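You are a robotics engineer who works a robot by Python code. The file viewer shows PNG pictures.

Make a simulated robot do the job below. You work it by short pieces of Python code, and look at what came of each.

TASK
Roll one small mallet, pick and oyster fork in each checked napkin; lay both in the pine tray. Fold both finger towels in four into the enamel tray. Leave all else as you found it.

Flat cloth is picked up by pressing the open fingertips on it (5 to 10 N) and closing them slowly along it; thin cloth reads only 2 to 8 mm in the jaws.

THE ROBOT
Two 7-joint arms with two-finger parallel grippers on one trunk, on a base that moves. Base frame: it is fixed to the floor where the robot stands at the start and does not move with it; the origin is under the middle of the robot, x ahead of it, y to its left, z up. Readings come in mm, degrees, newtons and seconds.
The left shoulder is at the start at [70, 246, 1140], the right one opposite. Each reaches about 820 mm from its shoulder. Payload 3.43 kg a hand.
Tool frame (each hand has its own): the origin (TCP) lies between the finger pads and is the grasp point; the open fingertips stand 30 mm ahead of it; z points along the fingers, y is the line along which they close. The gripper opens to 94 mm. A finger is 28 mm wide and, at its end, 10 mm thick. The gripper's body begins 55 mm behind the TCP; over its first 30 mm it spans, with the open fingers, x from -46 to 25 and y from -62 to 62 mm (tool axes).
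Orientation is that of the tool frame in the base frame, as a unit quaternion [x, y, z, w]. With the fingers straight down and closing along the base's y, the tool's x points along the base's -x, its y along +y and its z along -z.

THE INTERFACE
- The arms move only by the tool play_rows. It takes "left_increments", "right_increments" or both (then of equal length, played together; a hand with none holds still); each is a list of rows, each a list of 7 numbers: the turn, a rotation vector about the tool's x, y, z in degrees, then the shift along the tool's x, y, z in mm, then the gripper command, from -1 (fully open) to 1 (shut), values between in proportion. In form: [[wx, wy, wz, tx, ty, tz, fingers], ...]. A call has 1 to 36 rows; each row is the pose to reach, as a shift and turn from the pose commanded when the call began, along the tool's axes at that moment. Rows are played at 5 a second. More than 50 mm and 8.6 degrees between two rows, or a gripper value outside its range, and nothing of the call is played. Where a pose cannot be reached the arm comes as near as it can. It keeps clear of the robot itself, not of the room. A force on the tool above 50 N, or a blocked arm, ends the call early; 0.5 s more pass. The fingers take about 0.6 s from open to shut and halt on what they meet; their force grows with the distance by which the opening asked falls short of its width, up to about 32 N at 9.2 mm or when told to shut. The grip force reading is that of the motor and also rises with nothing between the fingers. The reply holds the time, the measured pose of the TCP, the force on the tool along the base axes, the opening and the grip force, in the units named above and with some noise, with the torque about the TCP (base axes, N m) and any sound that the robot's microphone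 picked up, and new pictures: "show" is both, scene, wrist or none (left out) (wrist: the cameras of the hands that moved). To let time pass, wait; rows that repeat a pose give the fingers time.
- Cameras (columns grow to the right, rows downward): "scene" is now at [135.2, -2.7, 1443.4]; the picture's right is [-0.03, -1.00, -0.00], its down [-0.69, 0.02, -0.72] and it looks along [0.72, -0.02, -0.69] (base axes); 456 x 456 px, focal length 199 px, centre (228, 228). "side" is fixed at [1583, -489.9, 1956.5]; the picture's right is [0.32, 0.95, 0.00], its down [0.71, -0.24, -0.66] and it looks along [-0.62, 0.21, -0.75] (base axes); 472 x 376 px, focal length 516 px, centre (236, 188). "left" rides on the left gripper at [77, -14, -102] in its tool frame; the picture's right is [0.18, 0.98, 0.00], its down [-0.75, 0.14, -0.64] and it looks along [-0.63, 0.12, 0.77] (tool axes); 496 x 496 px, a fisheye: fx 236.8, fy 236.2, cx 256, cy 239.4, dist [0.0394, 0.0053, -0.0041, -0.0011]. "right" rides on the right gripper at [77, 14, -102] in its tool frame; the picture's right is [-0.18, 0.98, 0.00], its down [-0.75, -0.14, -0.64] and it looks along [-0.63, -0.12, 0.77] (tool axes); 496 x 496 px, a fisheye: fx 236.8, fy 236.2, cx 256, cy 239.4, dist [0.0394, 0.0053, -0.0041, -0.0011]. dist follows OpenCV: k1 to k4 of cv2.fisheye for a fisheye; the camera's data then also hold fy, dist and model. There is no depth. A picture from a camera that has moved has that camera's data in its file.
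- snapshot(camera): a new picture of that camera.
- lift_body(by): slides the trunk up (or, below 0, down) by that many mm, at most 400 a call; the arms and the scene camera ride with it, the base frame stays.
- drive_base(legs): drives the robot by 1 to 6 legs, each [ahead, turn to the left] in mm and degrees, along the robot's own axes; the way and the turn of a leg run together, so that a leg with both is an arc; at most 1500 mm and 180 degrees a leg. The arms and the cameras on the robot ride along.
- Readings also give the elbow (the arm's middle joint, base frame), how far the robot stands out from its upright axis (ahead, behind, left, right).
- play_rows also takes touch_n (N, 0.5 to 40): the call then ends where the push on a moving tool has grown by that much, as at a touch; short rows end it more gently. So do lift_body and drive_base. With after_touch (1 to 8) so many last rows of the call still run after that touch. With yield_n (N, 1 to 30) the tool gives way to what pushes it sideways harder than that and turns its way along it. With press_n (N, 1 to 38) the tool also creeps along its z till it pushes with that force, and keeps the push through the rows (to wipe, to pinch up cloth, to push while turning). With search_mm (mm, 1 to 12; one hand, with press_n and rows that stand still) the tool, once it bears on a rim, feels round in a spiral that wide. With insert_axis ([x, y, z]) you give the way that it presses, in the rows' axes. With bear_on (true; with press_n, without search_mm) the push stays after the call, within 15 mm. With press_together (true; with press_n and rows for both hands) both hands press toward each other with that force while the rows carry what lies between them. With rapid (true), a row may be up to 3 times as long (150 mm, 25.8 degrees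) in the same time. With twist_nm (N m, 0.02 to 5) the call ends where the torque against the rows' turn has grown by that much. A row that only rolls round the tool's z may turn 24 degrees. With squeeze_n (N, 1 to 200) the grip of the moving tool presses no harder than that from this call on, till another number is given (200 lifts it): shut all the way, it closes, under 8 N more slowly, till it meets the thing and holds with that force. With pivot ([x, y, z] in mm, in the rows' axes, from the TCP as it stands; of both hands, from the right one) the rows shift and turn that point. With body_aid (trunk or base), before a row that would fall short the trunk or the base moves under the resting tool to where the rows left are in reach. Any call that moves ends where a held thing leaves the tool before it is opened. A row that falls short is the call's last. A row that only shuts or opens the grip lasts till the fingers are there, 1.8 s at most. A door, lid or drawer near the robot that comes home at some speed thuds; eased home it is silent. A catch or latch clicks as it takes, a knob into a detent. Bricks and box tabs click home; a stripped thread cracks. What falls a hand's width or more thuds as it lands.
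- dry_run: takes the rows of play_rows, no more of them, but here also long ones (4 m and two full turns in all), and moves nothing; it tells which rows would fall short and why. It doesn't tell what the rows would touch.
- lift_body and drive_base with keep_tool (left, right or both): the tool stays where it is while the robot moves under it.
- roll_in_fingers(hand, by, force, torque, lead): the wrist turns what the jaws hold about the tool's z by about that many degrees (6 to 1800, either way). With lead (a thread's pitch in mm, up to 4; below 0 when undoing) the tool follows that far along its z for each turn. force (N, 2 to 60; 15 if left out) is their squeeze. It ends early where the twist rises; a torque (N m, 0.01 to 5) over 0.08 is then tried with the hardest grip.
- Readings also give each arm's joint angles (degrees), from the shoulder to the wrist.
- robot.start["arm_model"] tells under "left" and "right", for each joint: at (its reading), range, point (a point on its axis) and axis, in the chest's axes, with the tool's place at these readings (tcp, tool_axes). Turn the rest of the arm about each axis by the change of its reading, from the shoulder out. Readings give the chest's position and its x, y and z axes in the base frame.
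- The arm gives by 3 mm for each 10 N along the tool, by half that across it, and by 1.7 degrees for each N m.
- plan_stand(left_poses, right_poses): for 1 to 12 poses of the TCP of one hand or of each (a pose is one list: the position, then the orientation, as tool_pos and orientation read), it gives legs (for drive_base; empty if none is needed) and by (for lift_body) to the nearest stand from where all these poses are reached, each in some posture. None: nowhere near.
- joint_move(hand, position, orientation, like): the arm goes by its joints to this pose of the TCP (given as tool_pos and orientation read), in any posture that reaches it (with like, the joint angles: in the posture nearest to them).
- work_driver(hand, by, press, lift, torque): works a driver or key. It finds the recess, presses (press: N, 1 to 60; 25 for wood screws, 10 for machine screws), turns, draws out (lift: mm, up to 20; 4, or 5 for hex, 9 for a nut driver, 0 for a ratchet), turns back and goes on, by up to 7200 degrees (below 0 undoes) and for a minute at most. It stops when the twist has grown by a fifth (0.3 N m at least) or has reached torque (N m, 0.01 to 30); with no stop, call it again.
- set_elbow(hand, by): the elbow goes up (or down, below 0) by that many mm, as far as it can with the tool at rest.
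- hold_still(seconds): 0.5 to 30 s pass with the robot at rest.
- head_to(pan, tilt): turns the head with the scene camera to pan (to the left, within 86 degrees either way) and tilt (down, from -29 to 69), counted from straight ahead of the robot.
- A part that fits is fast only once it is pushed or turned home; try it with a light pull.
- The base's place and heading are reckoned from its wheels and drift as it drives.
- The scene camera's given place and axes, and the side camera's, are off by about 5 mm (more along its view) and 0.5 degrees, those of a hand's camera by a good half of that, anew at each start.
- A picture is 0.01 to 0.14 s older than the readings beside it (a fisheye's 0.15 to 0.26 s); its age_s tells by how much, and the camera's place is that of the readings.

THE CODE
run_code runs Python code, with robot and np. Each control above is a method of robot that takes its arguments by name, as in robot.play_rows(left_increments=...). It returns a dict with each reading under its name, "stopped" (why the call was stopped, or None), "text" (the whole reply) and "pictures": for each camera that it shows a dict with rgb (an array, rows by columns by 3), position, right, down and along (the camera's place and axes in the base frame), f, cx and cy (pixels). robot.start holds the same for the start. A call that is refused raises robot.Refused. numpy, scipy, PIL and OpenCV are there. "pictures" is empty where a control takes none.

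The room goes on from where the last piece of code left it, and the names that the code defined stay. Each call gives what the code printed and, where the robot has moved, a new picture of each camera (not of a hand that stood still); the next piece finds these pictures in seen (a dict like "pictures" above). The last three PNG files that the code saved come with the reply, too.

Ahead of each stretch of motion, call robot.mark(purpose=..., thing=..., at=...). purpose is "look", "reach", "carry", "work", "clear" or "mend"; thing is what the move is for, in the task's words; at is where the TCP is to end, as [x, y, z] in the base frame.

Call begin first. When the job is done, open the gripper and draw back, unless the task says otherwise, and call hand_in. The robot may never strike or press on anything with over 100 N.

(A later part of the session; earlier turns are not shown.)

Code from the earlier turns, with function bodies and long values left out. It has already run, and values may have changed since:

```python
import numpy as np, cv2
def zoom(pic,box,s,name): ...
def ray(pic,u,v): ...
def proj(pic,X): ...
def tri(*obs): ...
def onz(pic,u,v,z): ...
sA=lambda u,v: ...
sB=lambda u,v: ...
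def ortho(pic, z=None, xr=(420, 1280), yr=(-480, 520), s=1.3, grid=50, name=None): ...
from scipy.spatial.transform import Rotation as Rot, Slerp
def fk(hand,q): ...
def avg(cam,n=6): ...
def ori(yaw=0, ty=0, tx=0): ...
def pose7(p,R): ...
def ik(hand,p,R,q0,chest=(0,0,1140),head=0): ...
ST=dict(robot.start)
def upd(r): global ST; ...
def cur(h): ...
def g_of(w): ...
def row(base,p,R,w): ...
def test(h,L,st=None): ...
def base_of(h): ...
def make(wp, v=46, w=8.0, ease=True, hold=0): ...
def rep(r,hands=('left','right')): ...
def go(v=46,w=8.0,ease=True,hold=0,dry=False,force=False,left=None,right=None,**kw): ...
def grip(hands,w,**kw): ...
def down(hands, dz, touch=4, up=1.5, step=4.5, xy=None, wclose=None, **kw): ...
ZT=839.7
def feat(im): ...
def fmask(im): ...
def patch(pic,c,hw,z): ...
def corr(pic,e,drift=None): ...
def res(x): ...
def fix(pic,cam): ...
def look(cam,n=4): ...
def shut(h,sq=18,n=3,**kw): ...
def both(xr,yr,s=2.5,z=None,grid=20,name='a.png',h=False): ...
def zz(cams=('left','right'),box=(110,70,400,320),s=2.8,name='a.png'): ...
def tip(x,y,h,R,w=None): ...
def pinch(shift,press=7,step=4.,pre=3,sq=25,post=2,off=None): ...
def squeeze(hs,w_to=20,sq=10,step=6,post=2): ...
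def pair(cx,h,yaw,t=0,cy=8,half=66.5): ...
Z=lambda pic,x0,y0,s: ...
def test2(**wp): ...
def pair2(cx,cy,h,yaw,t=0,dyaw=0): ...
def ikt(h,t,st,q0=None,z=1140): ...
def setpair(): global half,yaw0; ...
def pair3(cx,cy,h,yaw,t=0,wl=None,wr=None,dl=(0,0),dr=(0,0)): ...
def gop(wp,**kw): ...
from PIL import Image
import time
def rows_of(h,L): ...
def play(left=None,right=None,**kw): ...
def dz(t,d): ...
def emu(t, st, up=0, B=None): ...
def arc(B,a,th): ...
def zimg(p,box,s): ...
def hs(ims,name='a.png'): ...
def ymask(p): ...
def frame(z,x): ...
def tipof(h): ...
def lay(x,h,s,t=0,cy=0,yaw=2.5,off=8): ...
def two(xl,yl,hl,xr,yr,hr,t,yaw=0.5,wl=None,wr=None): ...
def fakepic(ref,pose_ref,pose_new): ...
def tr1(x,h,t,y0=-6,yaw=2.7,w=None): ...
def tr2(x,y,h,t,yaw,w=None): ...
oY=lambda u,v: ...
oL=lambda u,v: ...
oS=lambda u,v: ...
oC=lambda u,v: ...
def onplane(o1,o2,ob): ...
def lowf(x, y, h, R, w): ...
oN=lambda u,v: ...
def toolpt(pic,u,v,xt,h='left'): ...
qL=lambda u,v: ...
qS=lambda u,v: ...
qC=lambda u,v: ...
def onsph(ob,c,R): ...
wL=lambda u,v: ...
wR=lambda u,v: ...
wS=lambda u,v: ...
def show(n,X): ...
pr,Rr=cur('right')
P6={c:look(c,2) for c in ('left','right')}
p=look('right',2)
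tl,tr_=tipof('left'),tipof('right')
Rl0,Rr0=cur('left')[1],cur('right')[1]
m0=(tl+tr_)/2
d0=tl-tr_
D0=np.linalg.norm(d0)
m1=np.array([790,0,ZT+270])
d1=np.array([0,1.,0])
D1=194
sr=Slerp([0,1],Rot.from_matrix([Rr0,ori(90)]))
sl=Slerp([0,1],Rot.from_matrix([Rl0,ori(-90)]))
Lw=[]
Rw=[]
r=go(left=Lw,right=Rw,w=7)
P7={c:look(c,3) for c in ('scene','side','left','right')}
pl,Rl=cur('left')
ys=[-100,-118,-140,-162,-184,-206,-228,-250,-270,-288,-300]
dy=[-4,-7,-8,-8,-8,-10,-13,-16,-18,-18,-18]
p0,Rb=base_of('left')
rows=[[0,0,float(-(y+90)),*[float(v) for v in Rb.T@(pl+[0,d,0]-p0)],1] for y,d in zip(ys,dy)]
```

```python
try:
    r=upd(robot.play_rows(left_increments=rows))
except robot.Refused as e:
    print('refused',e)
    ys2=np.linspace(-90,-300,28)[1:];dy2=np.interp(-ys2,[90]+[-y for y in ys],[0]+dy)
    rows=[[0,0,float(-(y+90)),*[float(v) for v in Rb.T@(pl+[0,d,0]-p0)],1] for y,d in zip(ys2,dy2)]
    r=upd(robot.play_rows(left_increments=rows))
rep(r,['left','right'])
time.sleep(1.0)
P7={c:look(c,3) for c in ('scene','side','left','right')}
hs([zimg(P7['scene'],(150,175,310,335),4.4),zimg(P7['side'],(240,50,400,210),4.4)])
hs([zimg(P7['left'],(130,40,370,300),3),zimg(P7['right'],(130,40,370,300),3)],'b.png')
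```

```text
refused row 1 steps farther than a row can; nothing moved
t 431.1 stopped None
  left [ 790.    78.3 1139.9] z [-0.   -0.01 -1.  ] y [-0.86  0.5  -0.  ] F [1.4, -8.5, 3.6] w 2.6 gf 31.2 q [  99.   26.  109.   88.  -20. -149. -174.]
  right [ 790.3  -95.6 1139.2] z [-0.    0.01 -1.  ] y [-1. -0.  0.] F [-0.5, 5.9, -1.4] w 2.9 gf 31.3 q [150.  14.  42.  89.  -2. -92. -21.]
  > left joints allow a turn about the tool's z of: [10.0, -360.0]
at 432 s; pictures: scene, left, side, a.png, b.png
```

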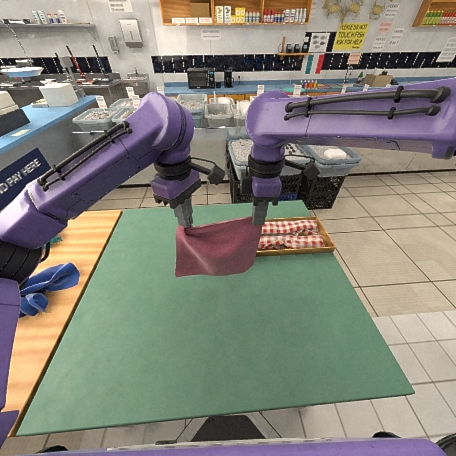

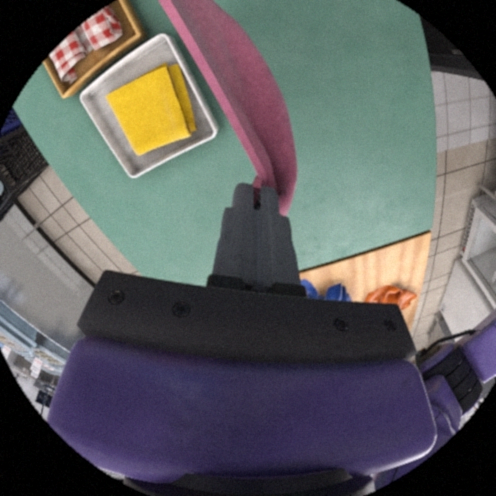

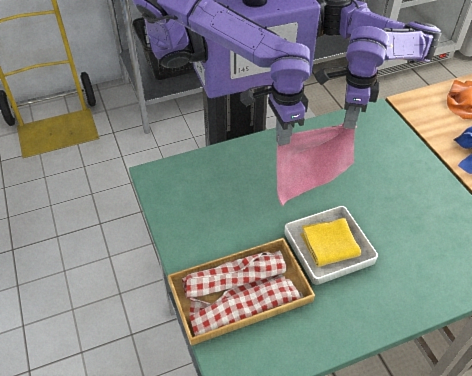

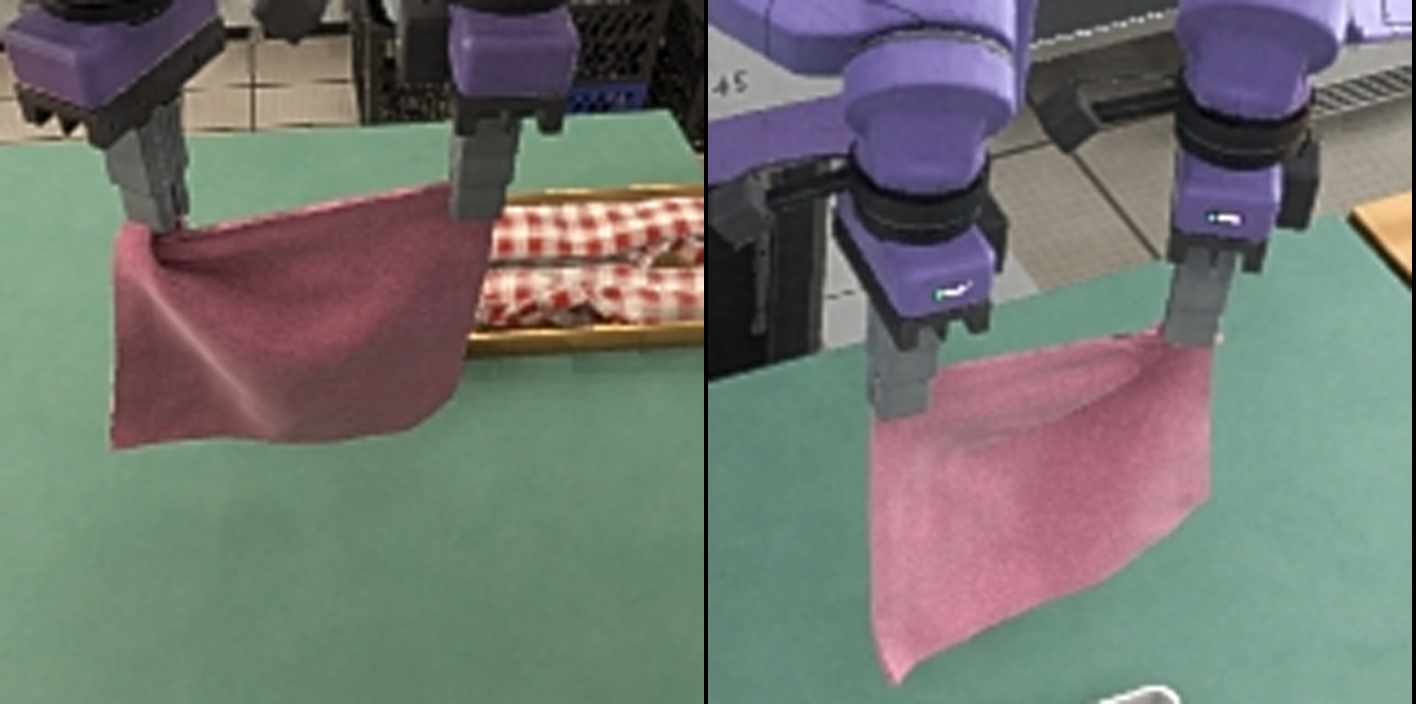

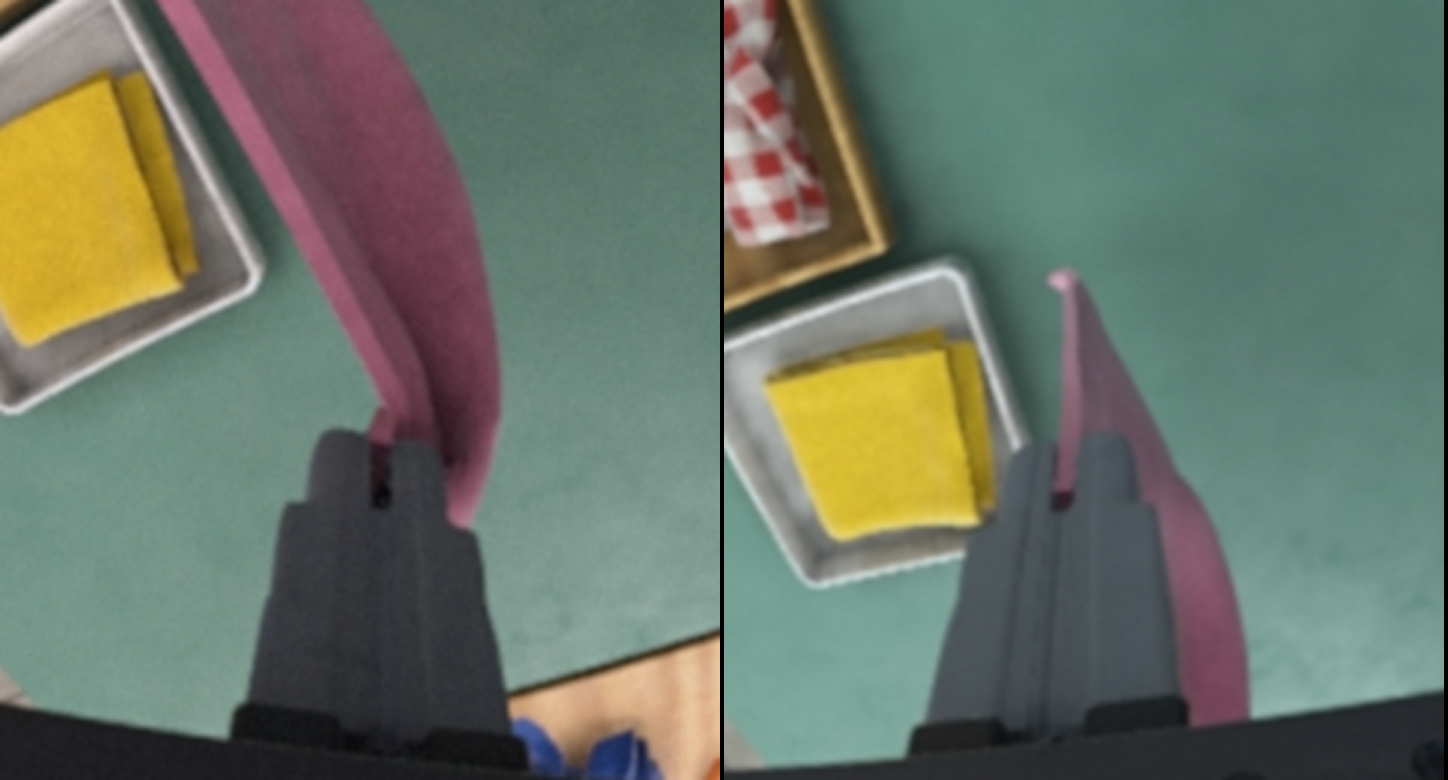

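```python
def pk(x,h,yawl,sp=162,t=0,dh=0): return tip(x,-97+sp,h+dh,ori(yawl,t)),tip(x,-97,h,ori(90,t))
wp=[pk(800,250,-298,165),pk(798,222,-298),pk(750,186,-298),pk(694,132,-298),pk(645,76,-298),pk(612,35,-298)]
robot.mark(purpose="work",thing="lay the pink finger towel flat",at=[612,-97,ZT+65])
print(gop(wp,v=26,dry=True))
```

```text
14 every row is in reach
True
at 432 s; pictures: scene, side
```

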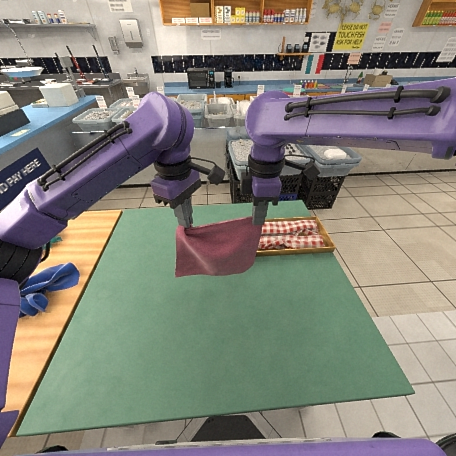

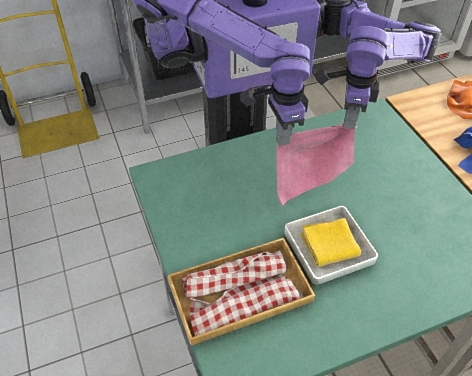

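```python
r=gop(wp,v=26)
P8={c:look(c,3) for c in ('scene','side','left','right')}
both((560,880),(-160,160),s=2.4,z=ZT+3,h=True)
hs([zimg(P8['left'],(30,0,400,330),2),zimg(P8['right'],(30,40,400,330),2)],'b.png')
```

```text
t 435.5 stopped None
  left [612.   66.3 904.5] z [-0.  0. -1.] y [-0.88  0.47  0.  ] F [0.9, -5.1, 3.4] w 2.6 gf 32.2 q [  59.   37.  107.  134.  -61. -132. -160.]
  right [611.8 -99.8 904.6] z [ 0. -0. -1.] y [-1. -0. -0.] F [0.4, 2.0, -0.8] w 2.9 gf 31.9 q [149.   6.  35. 136. -40. -34.  -8.]
  > left joints allow a turn about the tool's z of: [30.0, -350.0]
  > right joints allow a turn about the tool's z of: [140.0, -200.0]
at 436 s; pictures: scene, right, left, side, a.png, b.png
```

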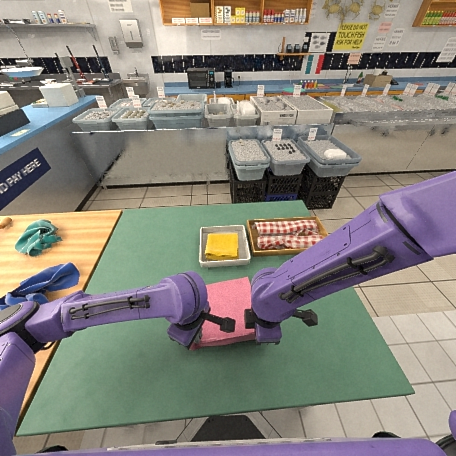

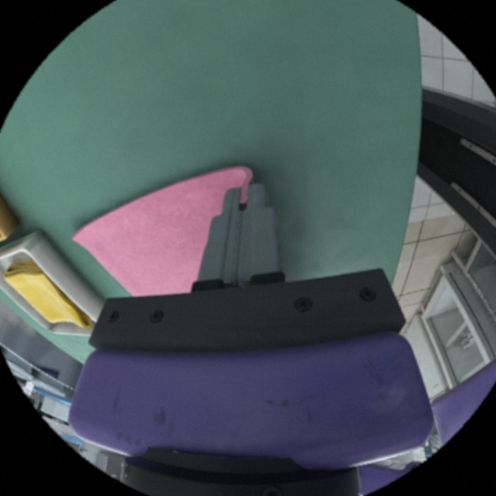

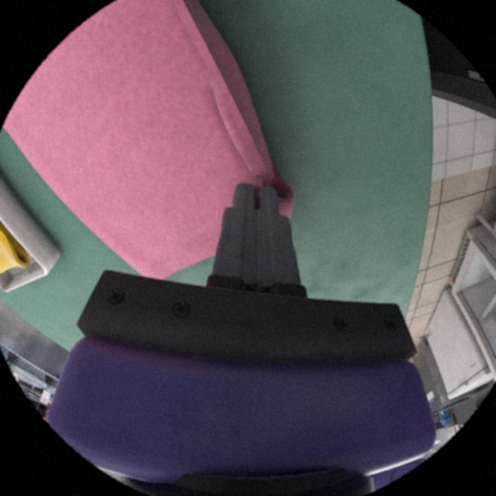

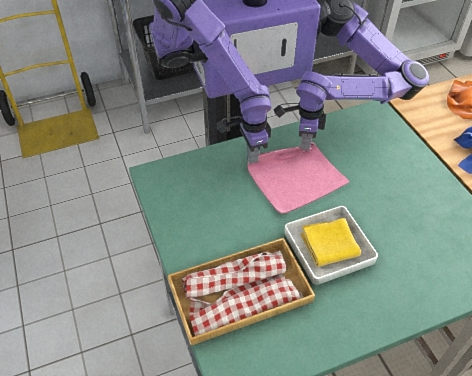

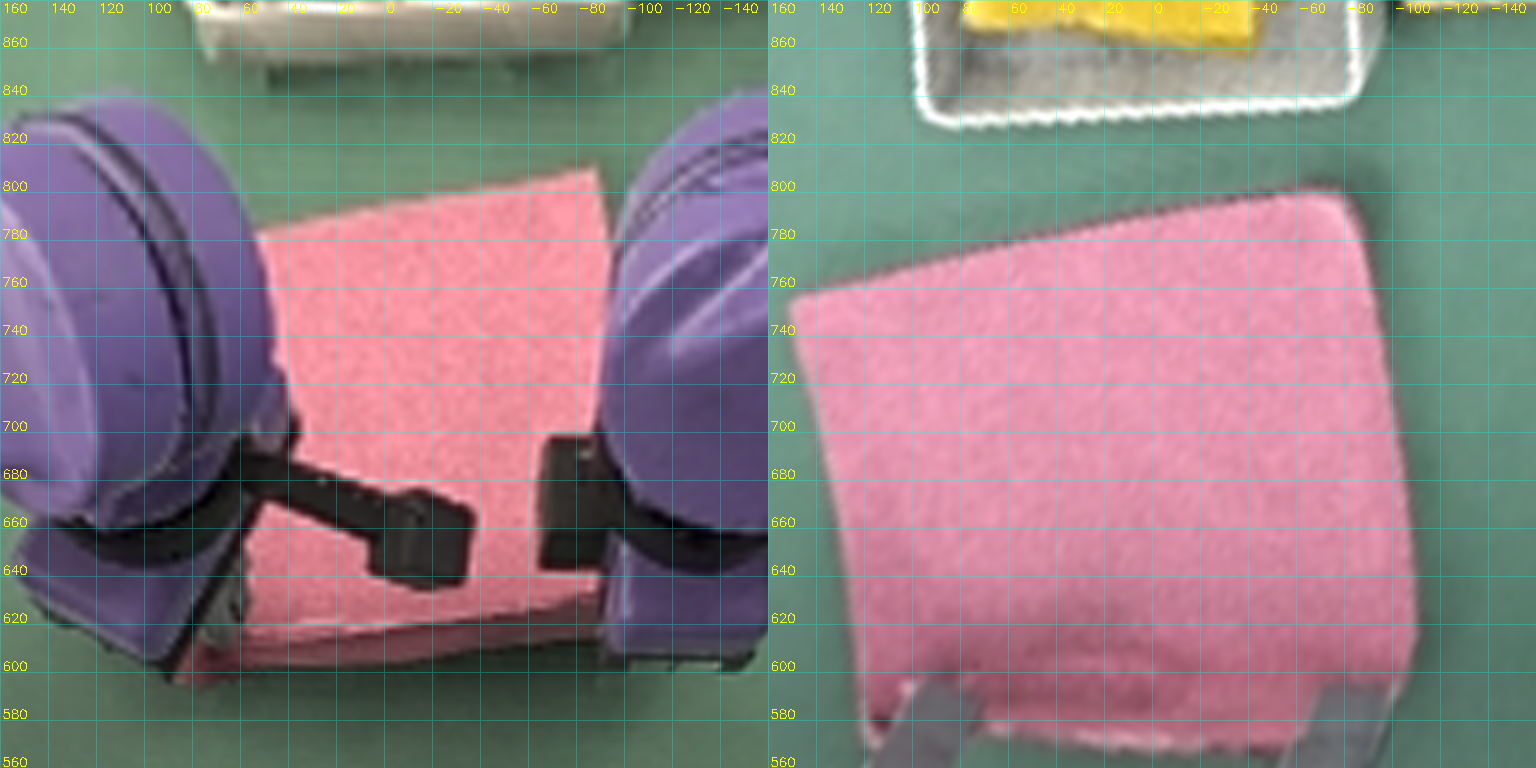

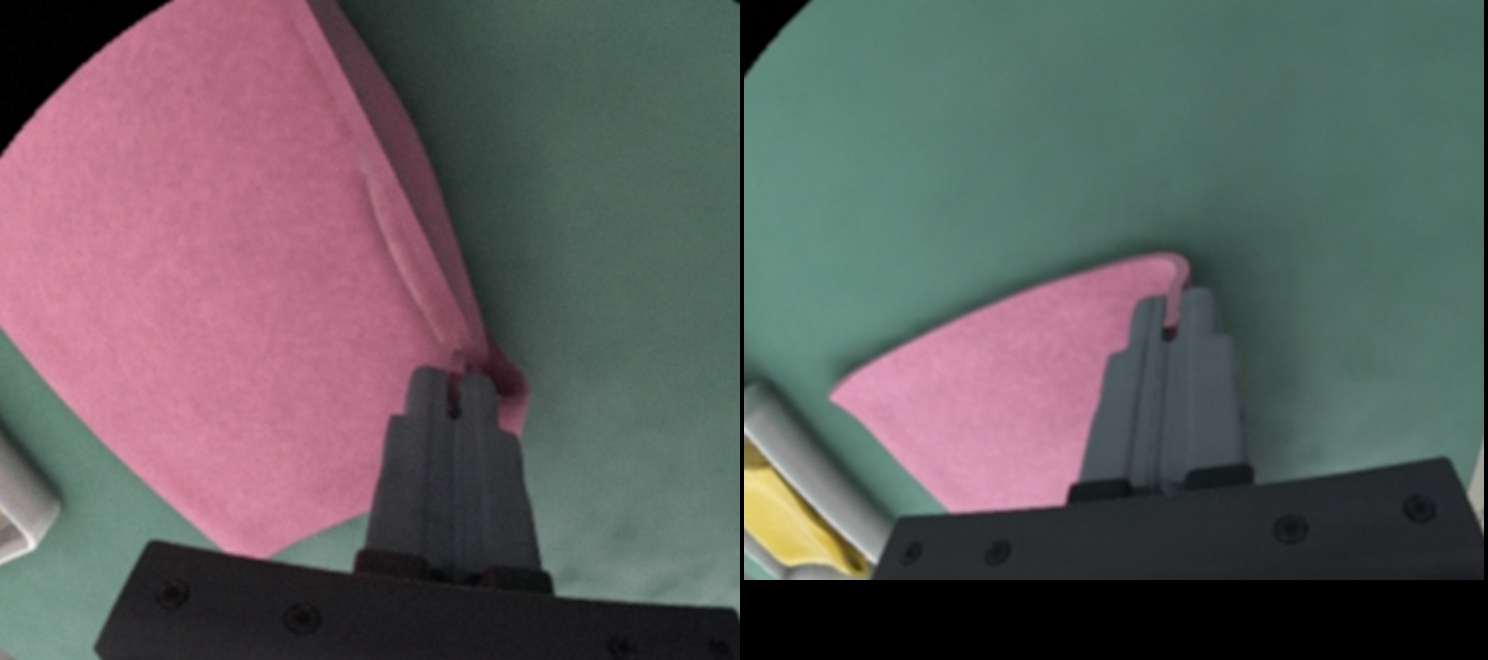

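```python
print(cur('left')[0], cur('right')[0])
P8={c:look(c,4) for c in ('scene','side','left','right')}
CR=tri((P8['right'],30+(830-744)/2-.5,40+398/2-.5),(P8['scene'],*proj(P8['scene'],np.array([809,-88,ZT+3]))));print('far right',CR)
print('grip depth',tri((P7['scene'],150+448/4.4-.5,175+185/4.4-.5),(P7['side'],240+(936-708)/4.4-.5,50+371/4.4-.5)),'tips z 1109.2')
Image.fromarray(np.hstack([ortho(P8['left'],xr=(560,840),yr=(-130,170),s=2.6,z=ZT+3,grid=20),ortho(P8['right'],xr=(560,840),yr=(-150,60),s=2.6,z=ZT+3,grid=20)])).save('a.png')
hs([zimg(P8['side'],(235,125,360,225),8)],'b.png')
```

```text
[612.   66.3 904.5] [611.8 -99.8 904.6]
far right (array([802. , -86. , 852.4]), [1.1, 1.1])
grip depth (array([ 791.7,  -75. , 1129.2]), [3.7, 3.7]) tips z 1109.2
at 436 s; pictures: a.png, b.png
```

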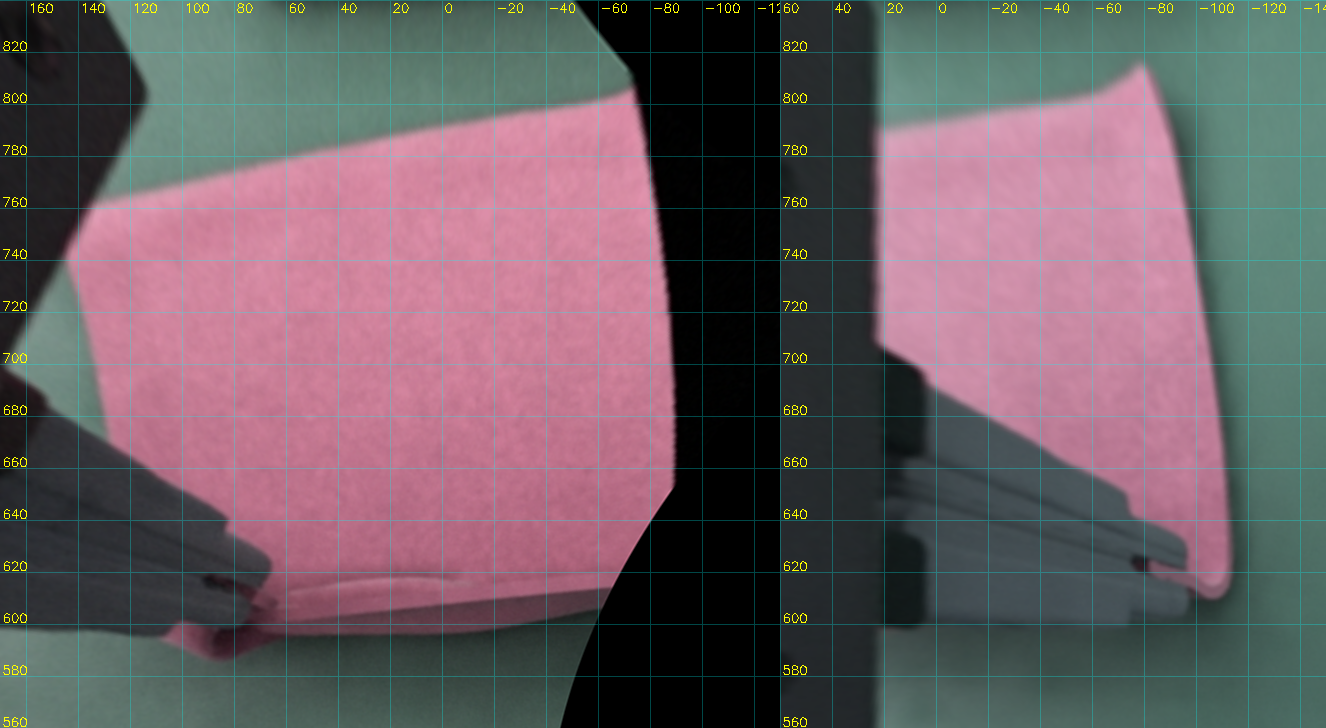

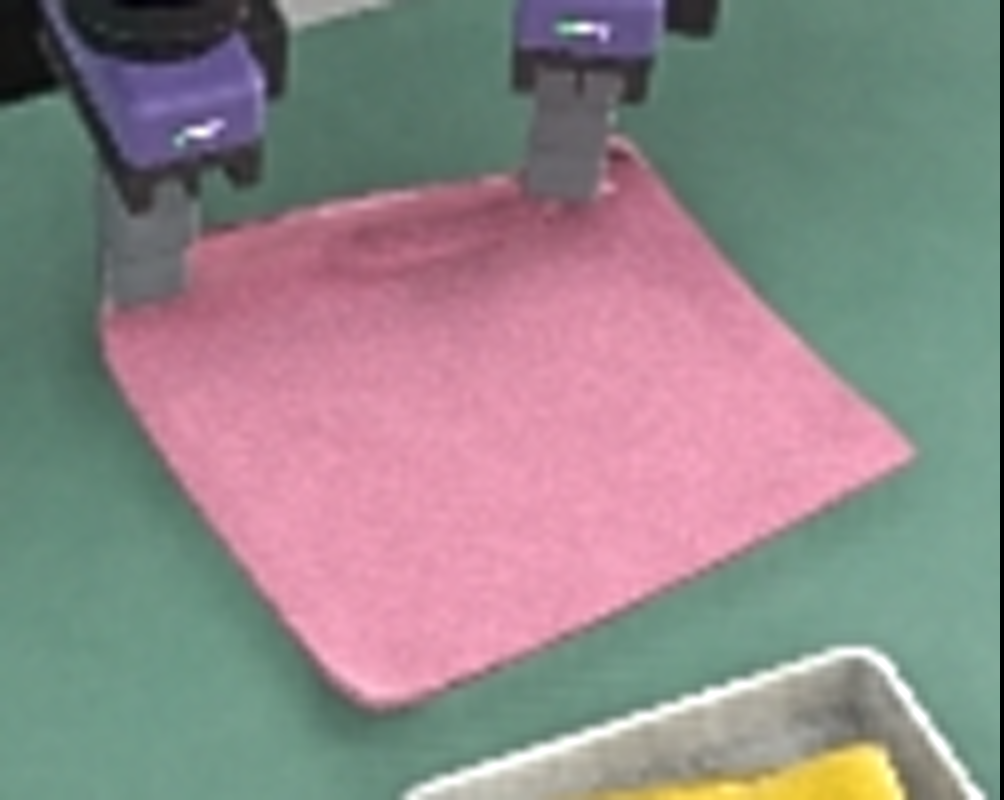

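```python
def pf(xl,yl,hl,xr,yr,hr,t,yaw,yl0=-300,wl=None,wr=None):
    Rz=Rot.from_euler('z',yaw,degrees=True).as_matrix()
    return tip(xl,yl,hl,Rz@ori(yl0-yaw,t),wl),tip(xr,yr,hr,Rz@ori(90,t),wr)
robot.mark(purpose="work",thing="first fold of the pink finger towel",at=[795,-78,ZT+42])
r=gop([pf(624,57,62,640,-105,62,-5,5),pf(665,61,72,690,-99,72,-14,10),pf(722,72,50,745,-88,47,-24,11.4),pf(755,80,25,780,-81,17,-30,11.4)],v=20)
P9={c:look(c,3) for c in ('scene','side','left','right')}
both((600,880),(-140,180),s=2.4,z=ZT+4,h=True)
hs([zimg(P9['left'],(60,0,400,300),2.3),zimg(P9['right'],(100,60,400,300),2.5)],'b.png')
```

```text
t 438.5 stopped None
  left [769.9  84.  891.2] z [-0.48 -0.1  -0.87] y [-0.77  0.51  0.37] F [0.7, -2.5, 2.8] w 2.6 gf 32.0 q [  56.   20.  126.   79.  -26. -162. -172.]
  right [795.2 -78.1 882.4] z [-0.49 -0.1  -0.87] y [-0.85 -0.17  0.5 ] F [0.0, 0.7, -0.6] w 2.9 gf 31.9 q [ 108.    0.   38.   64.    1. -102.  -33.]
  > left joints allow a turn about the tool's z of: [0.0, -360.0]
  > right joints allow a turn about the tool's z of: [160.0, -190.0]
at 439 s; pictures: scene, right, left, side, a.png, b.png
```

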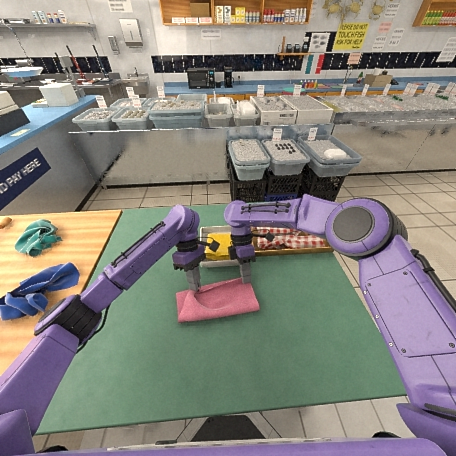

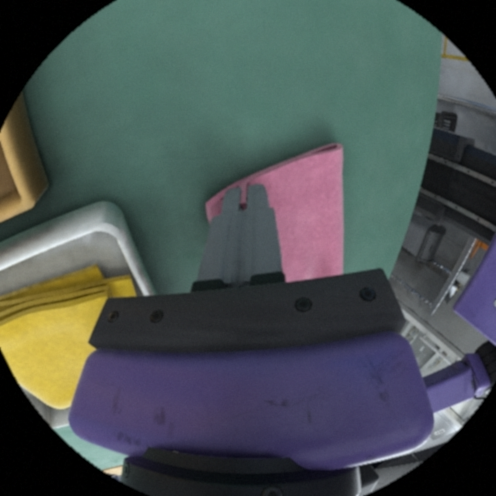

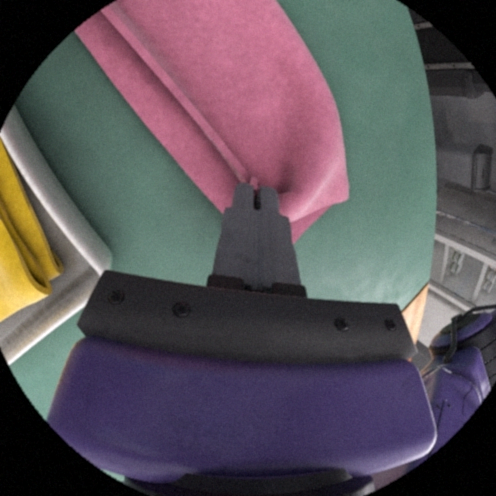

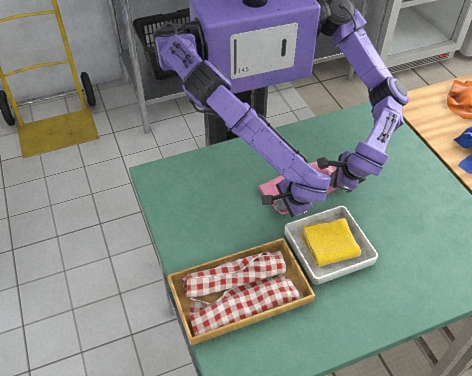

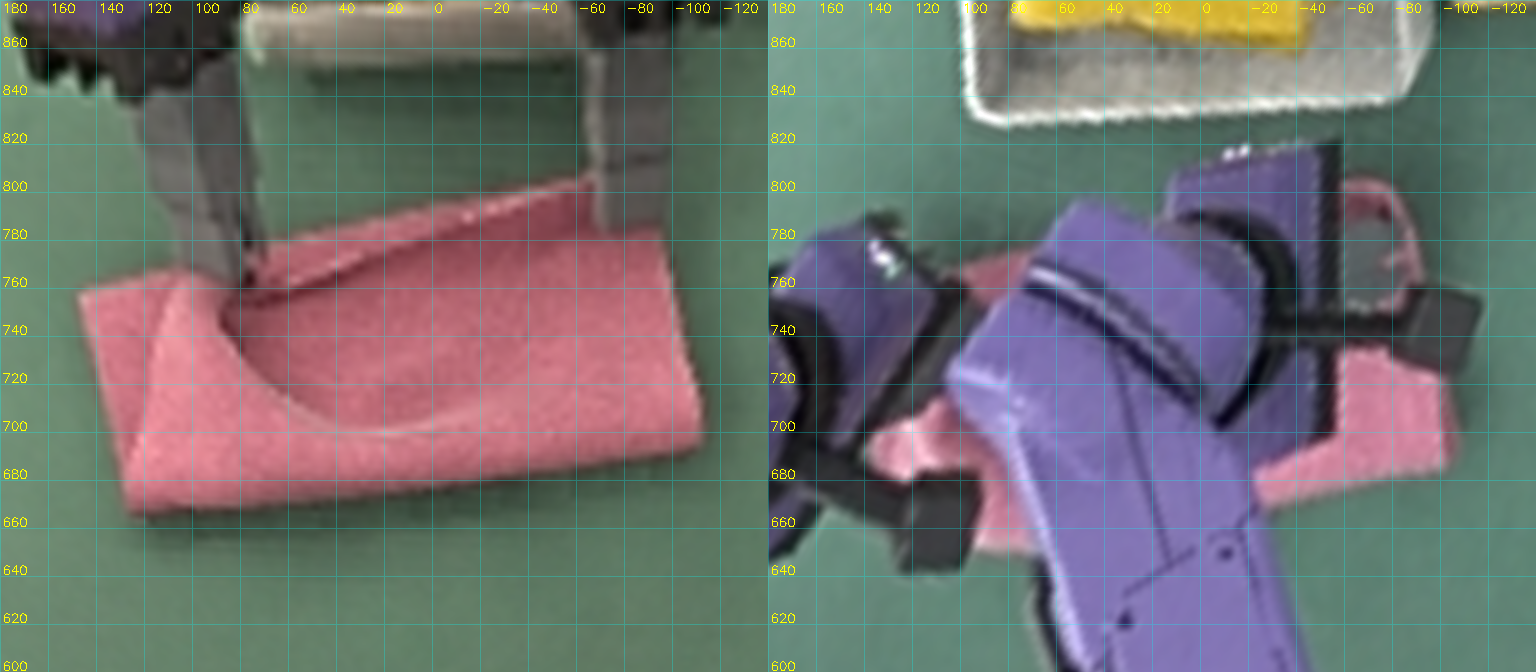

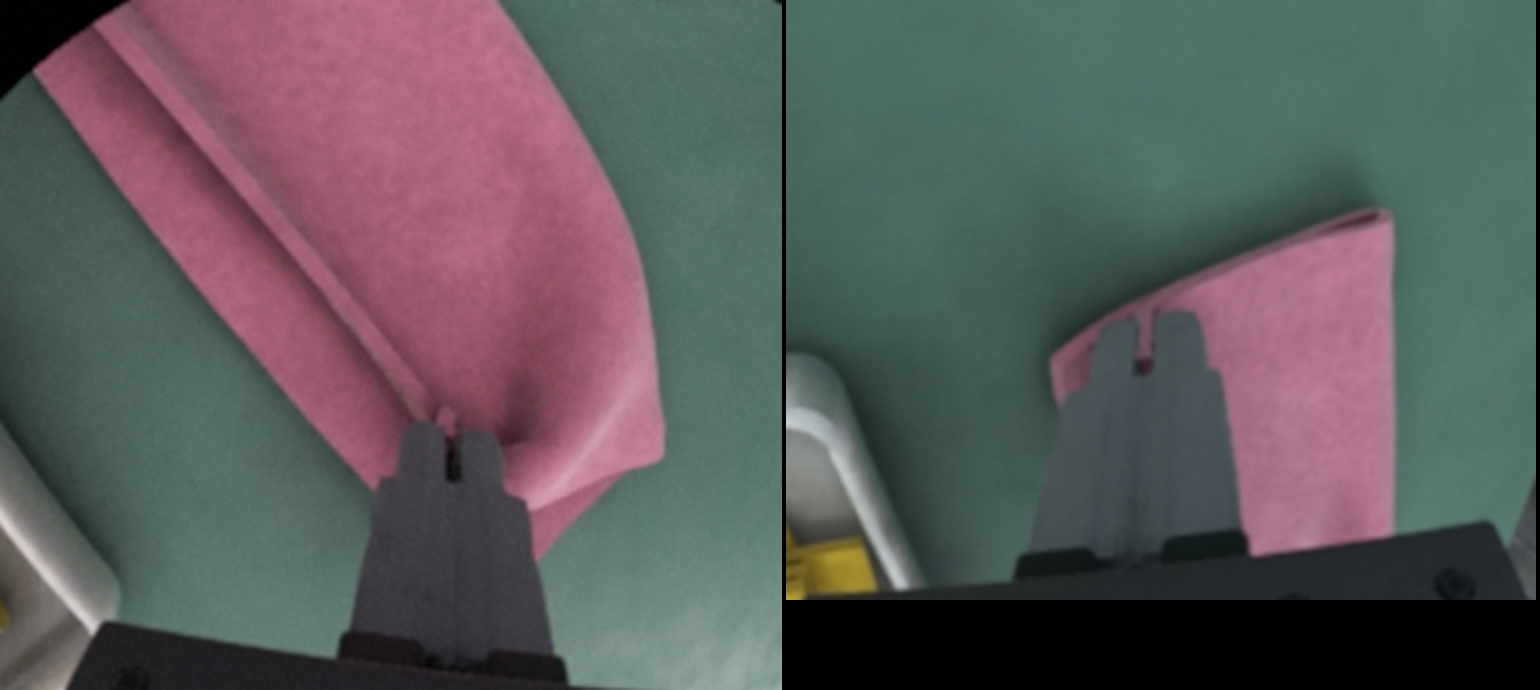

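```python
robot.mark(purpose="mend",thing="let the turned corner of the pink finger towel spring open",at=[760,80,ZT+125])
Rz=Rot.from_euler('z',11.4,degrees=True).as_matrix()
Ra=Rz@ori(-311.4,-24);Rb_=Rz@ori(-311.4,-18)
r=play(left=[tip(747,76,33,Rz@ori(-311.4,-27),0),tip(737,72,43,Ra,0),tip(731,70,50,Ra,0),tip(731,70,51,Ra,14),tip(732,71,56,Ra,30),tip(736,74,72,Rz@ori(-309,-21),36),tip(742,80,95,Rz@ori(-304,-18),36)],squeeze_n=200)
P9={c:look(c,3) for c in ('scene','side','left','right')}
both((600,880),(-140,180),s=2.4,z=ZT+4,h=True)
hs([zimg(P9['left'],(100,0,420,300),2.6),ortho(P9['left'],xr=(600,860),yr=(-100,180),s=2.8,z=ZT+5,grid=20)],'b.png')
print(cur('right')[0],ST['right_grip_width'],ST['right_grip_force'])
```

```text
t 440.6 stopped None
  left [750.4  82.  962.9] z [-0.3  -0.06 -0.95] y [-0.88  0.39  0.26] F [0.4, -2.6, 2.8] w 35.5 gf 0.1 q [  65.   27.  122.   96.  -27. -156. -161.]
  > left joints allow a turn about the tool's z of: [10.0, -360.0]
[795.  -78.4 882.1] 2.9 32.0
at 441 s; pictures: scene, left, side, a.png, b.png
```

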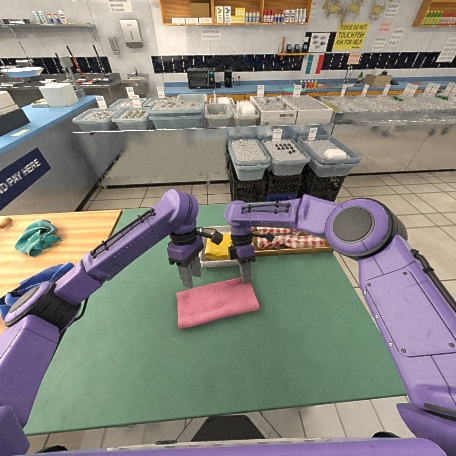

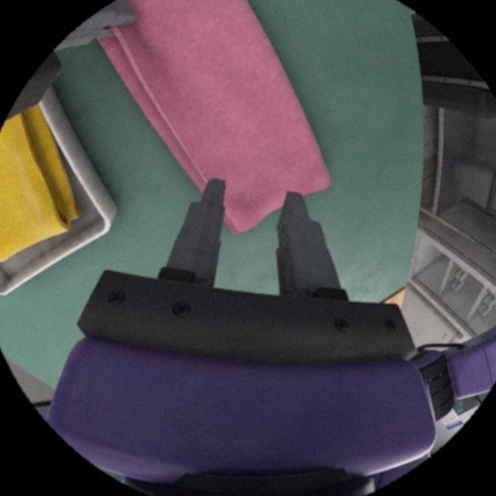

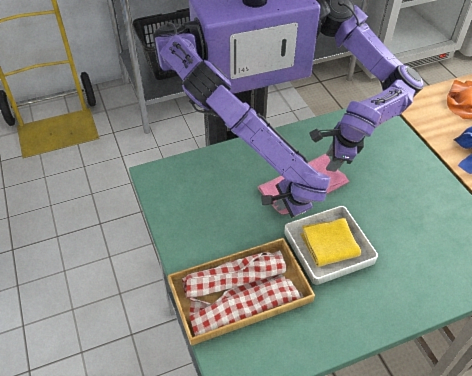

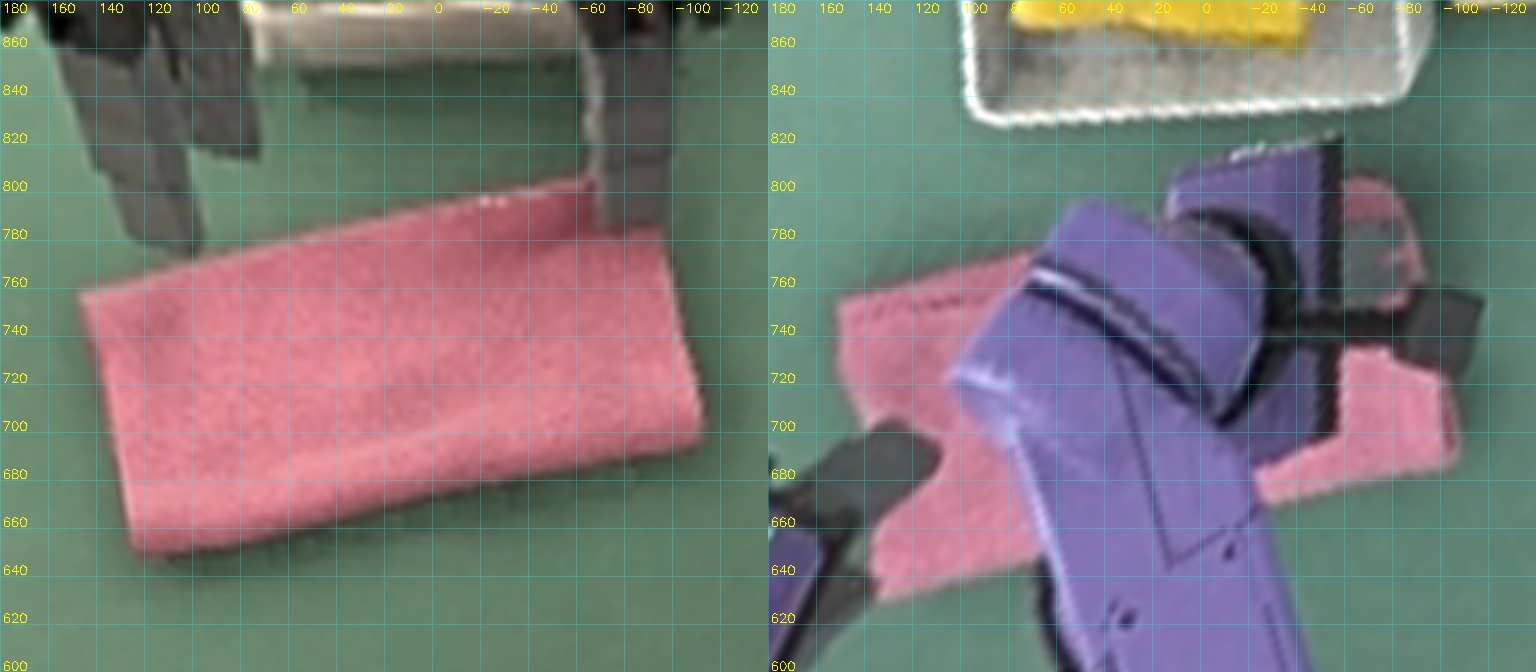

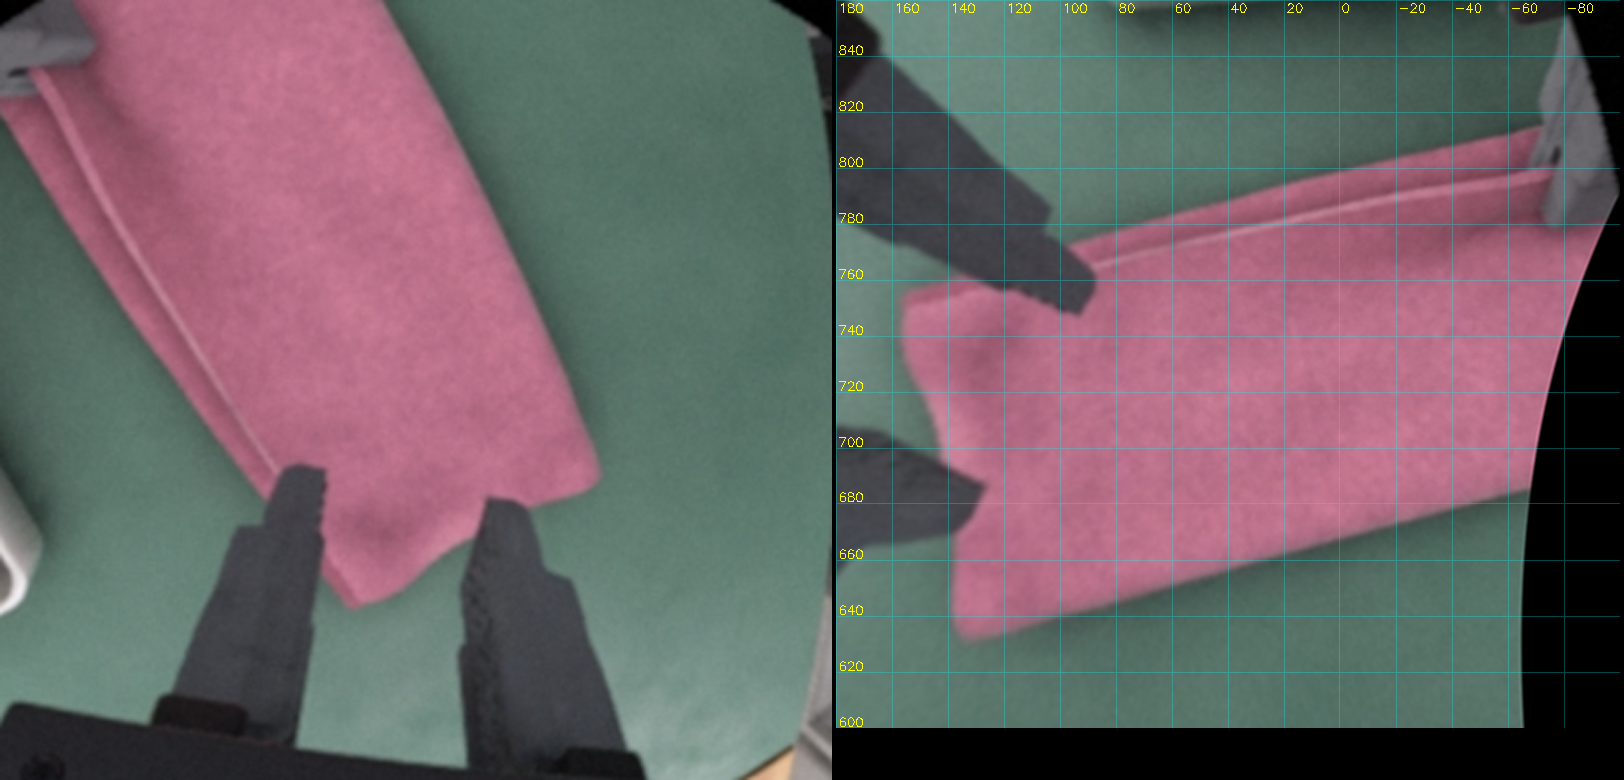

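```python
robot.mark(purpose="clear",thing="pink finger towel after the first fold",at=[815,-76,ZT+95])
pr,Rr=cur('right');a_=np.array([.98,.198,0]);up=np.array([0,0,1.])
r=play(right=[(pr+1*a_+1*up,Rr,12),(pr+2*a_+4*up,Rr,20),(pr+8*a_+9*up,Rr,24),(pr+16*a_+18*up,Rr,26),(pr+22*a_+34*up,Rr,28)],squeeze_n=200)
RP=ori(191.4,0,0)
r=go(left=[tip(740,150,120,ori(-255,-10),45),tip(735,230,135,ori(-200,-3),55),tip(730,290,140,ori(-150,0),60)],
     right=[tip(785,-78,62,Rz@ori(120,-20),34),tip(762,-80,58,Rz@ori(150,-9,3),38),tip(746,-82,48,Rz@ori(180,0,6),41)],v=40)
P10={c:look(c,4) for c in ('scene','side','left','right')}
both((600,880),(-140,180),s=2.4,z=ZT+4,h=True)
hs([zimg(P10['right'],(0,60,340,320),2.2),ortho(P10['right'],xr=(660,840),yr=(-140,40),s=4.4,z=ZT+5,grid=20)],'b.png')
```

```text
t 442.1 stopped None
  right [817.3 -74.5 916.5] z [-0.49 -0.1  -0.87] y [-0.85 -0.17  0.5 ] F [0.3, -0.4, -0.7] w 27.8 gf 0.1 q [ 108.   -2.   39.   56.    8. -112.  -31.]
  > right joints allow a turn about the tool's z of: [180.0, -190.0]
t 446.4 stopped None
  left [ 729.9  289.3 1010.7] z [-0. -0. -1.] y [ 0.5  -0.86 -0.  ] F [-0.9, -3.1, 2.9] w 60.6 gf 0.0 q [  88.   73.  103.  119.  -42. -124.  -60.]
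  right [746.6 -84.3 917.1] z [-0.02  0.1  -0.99] y [ 0.19 -0.98 -0.1 ] F [1.0, 0.0, 0.1] w 39.8 gf 0.1 q [ 114.   32.   59.  109.  -52.  -73. -104.]
  > left joints allow a turn about the tool's z of: [130.0, -240.0]
  > right joints allow a turn about the tool's z of: [290.0, -80.0]
at 446 s; pictures: scene, right, left, side, a.png, b.png
```

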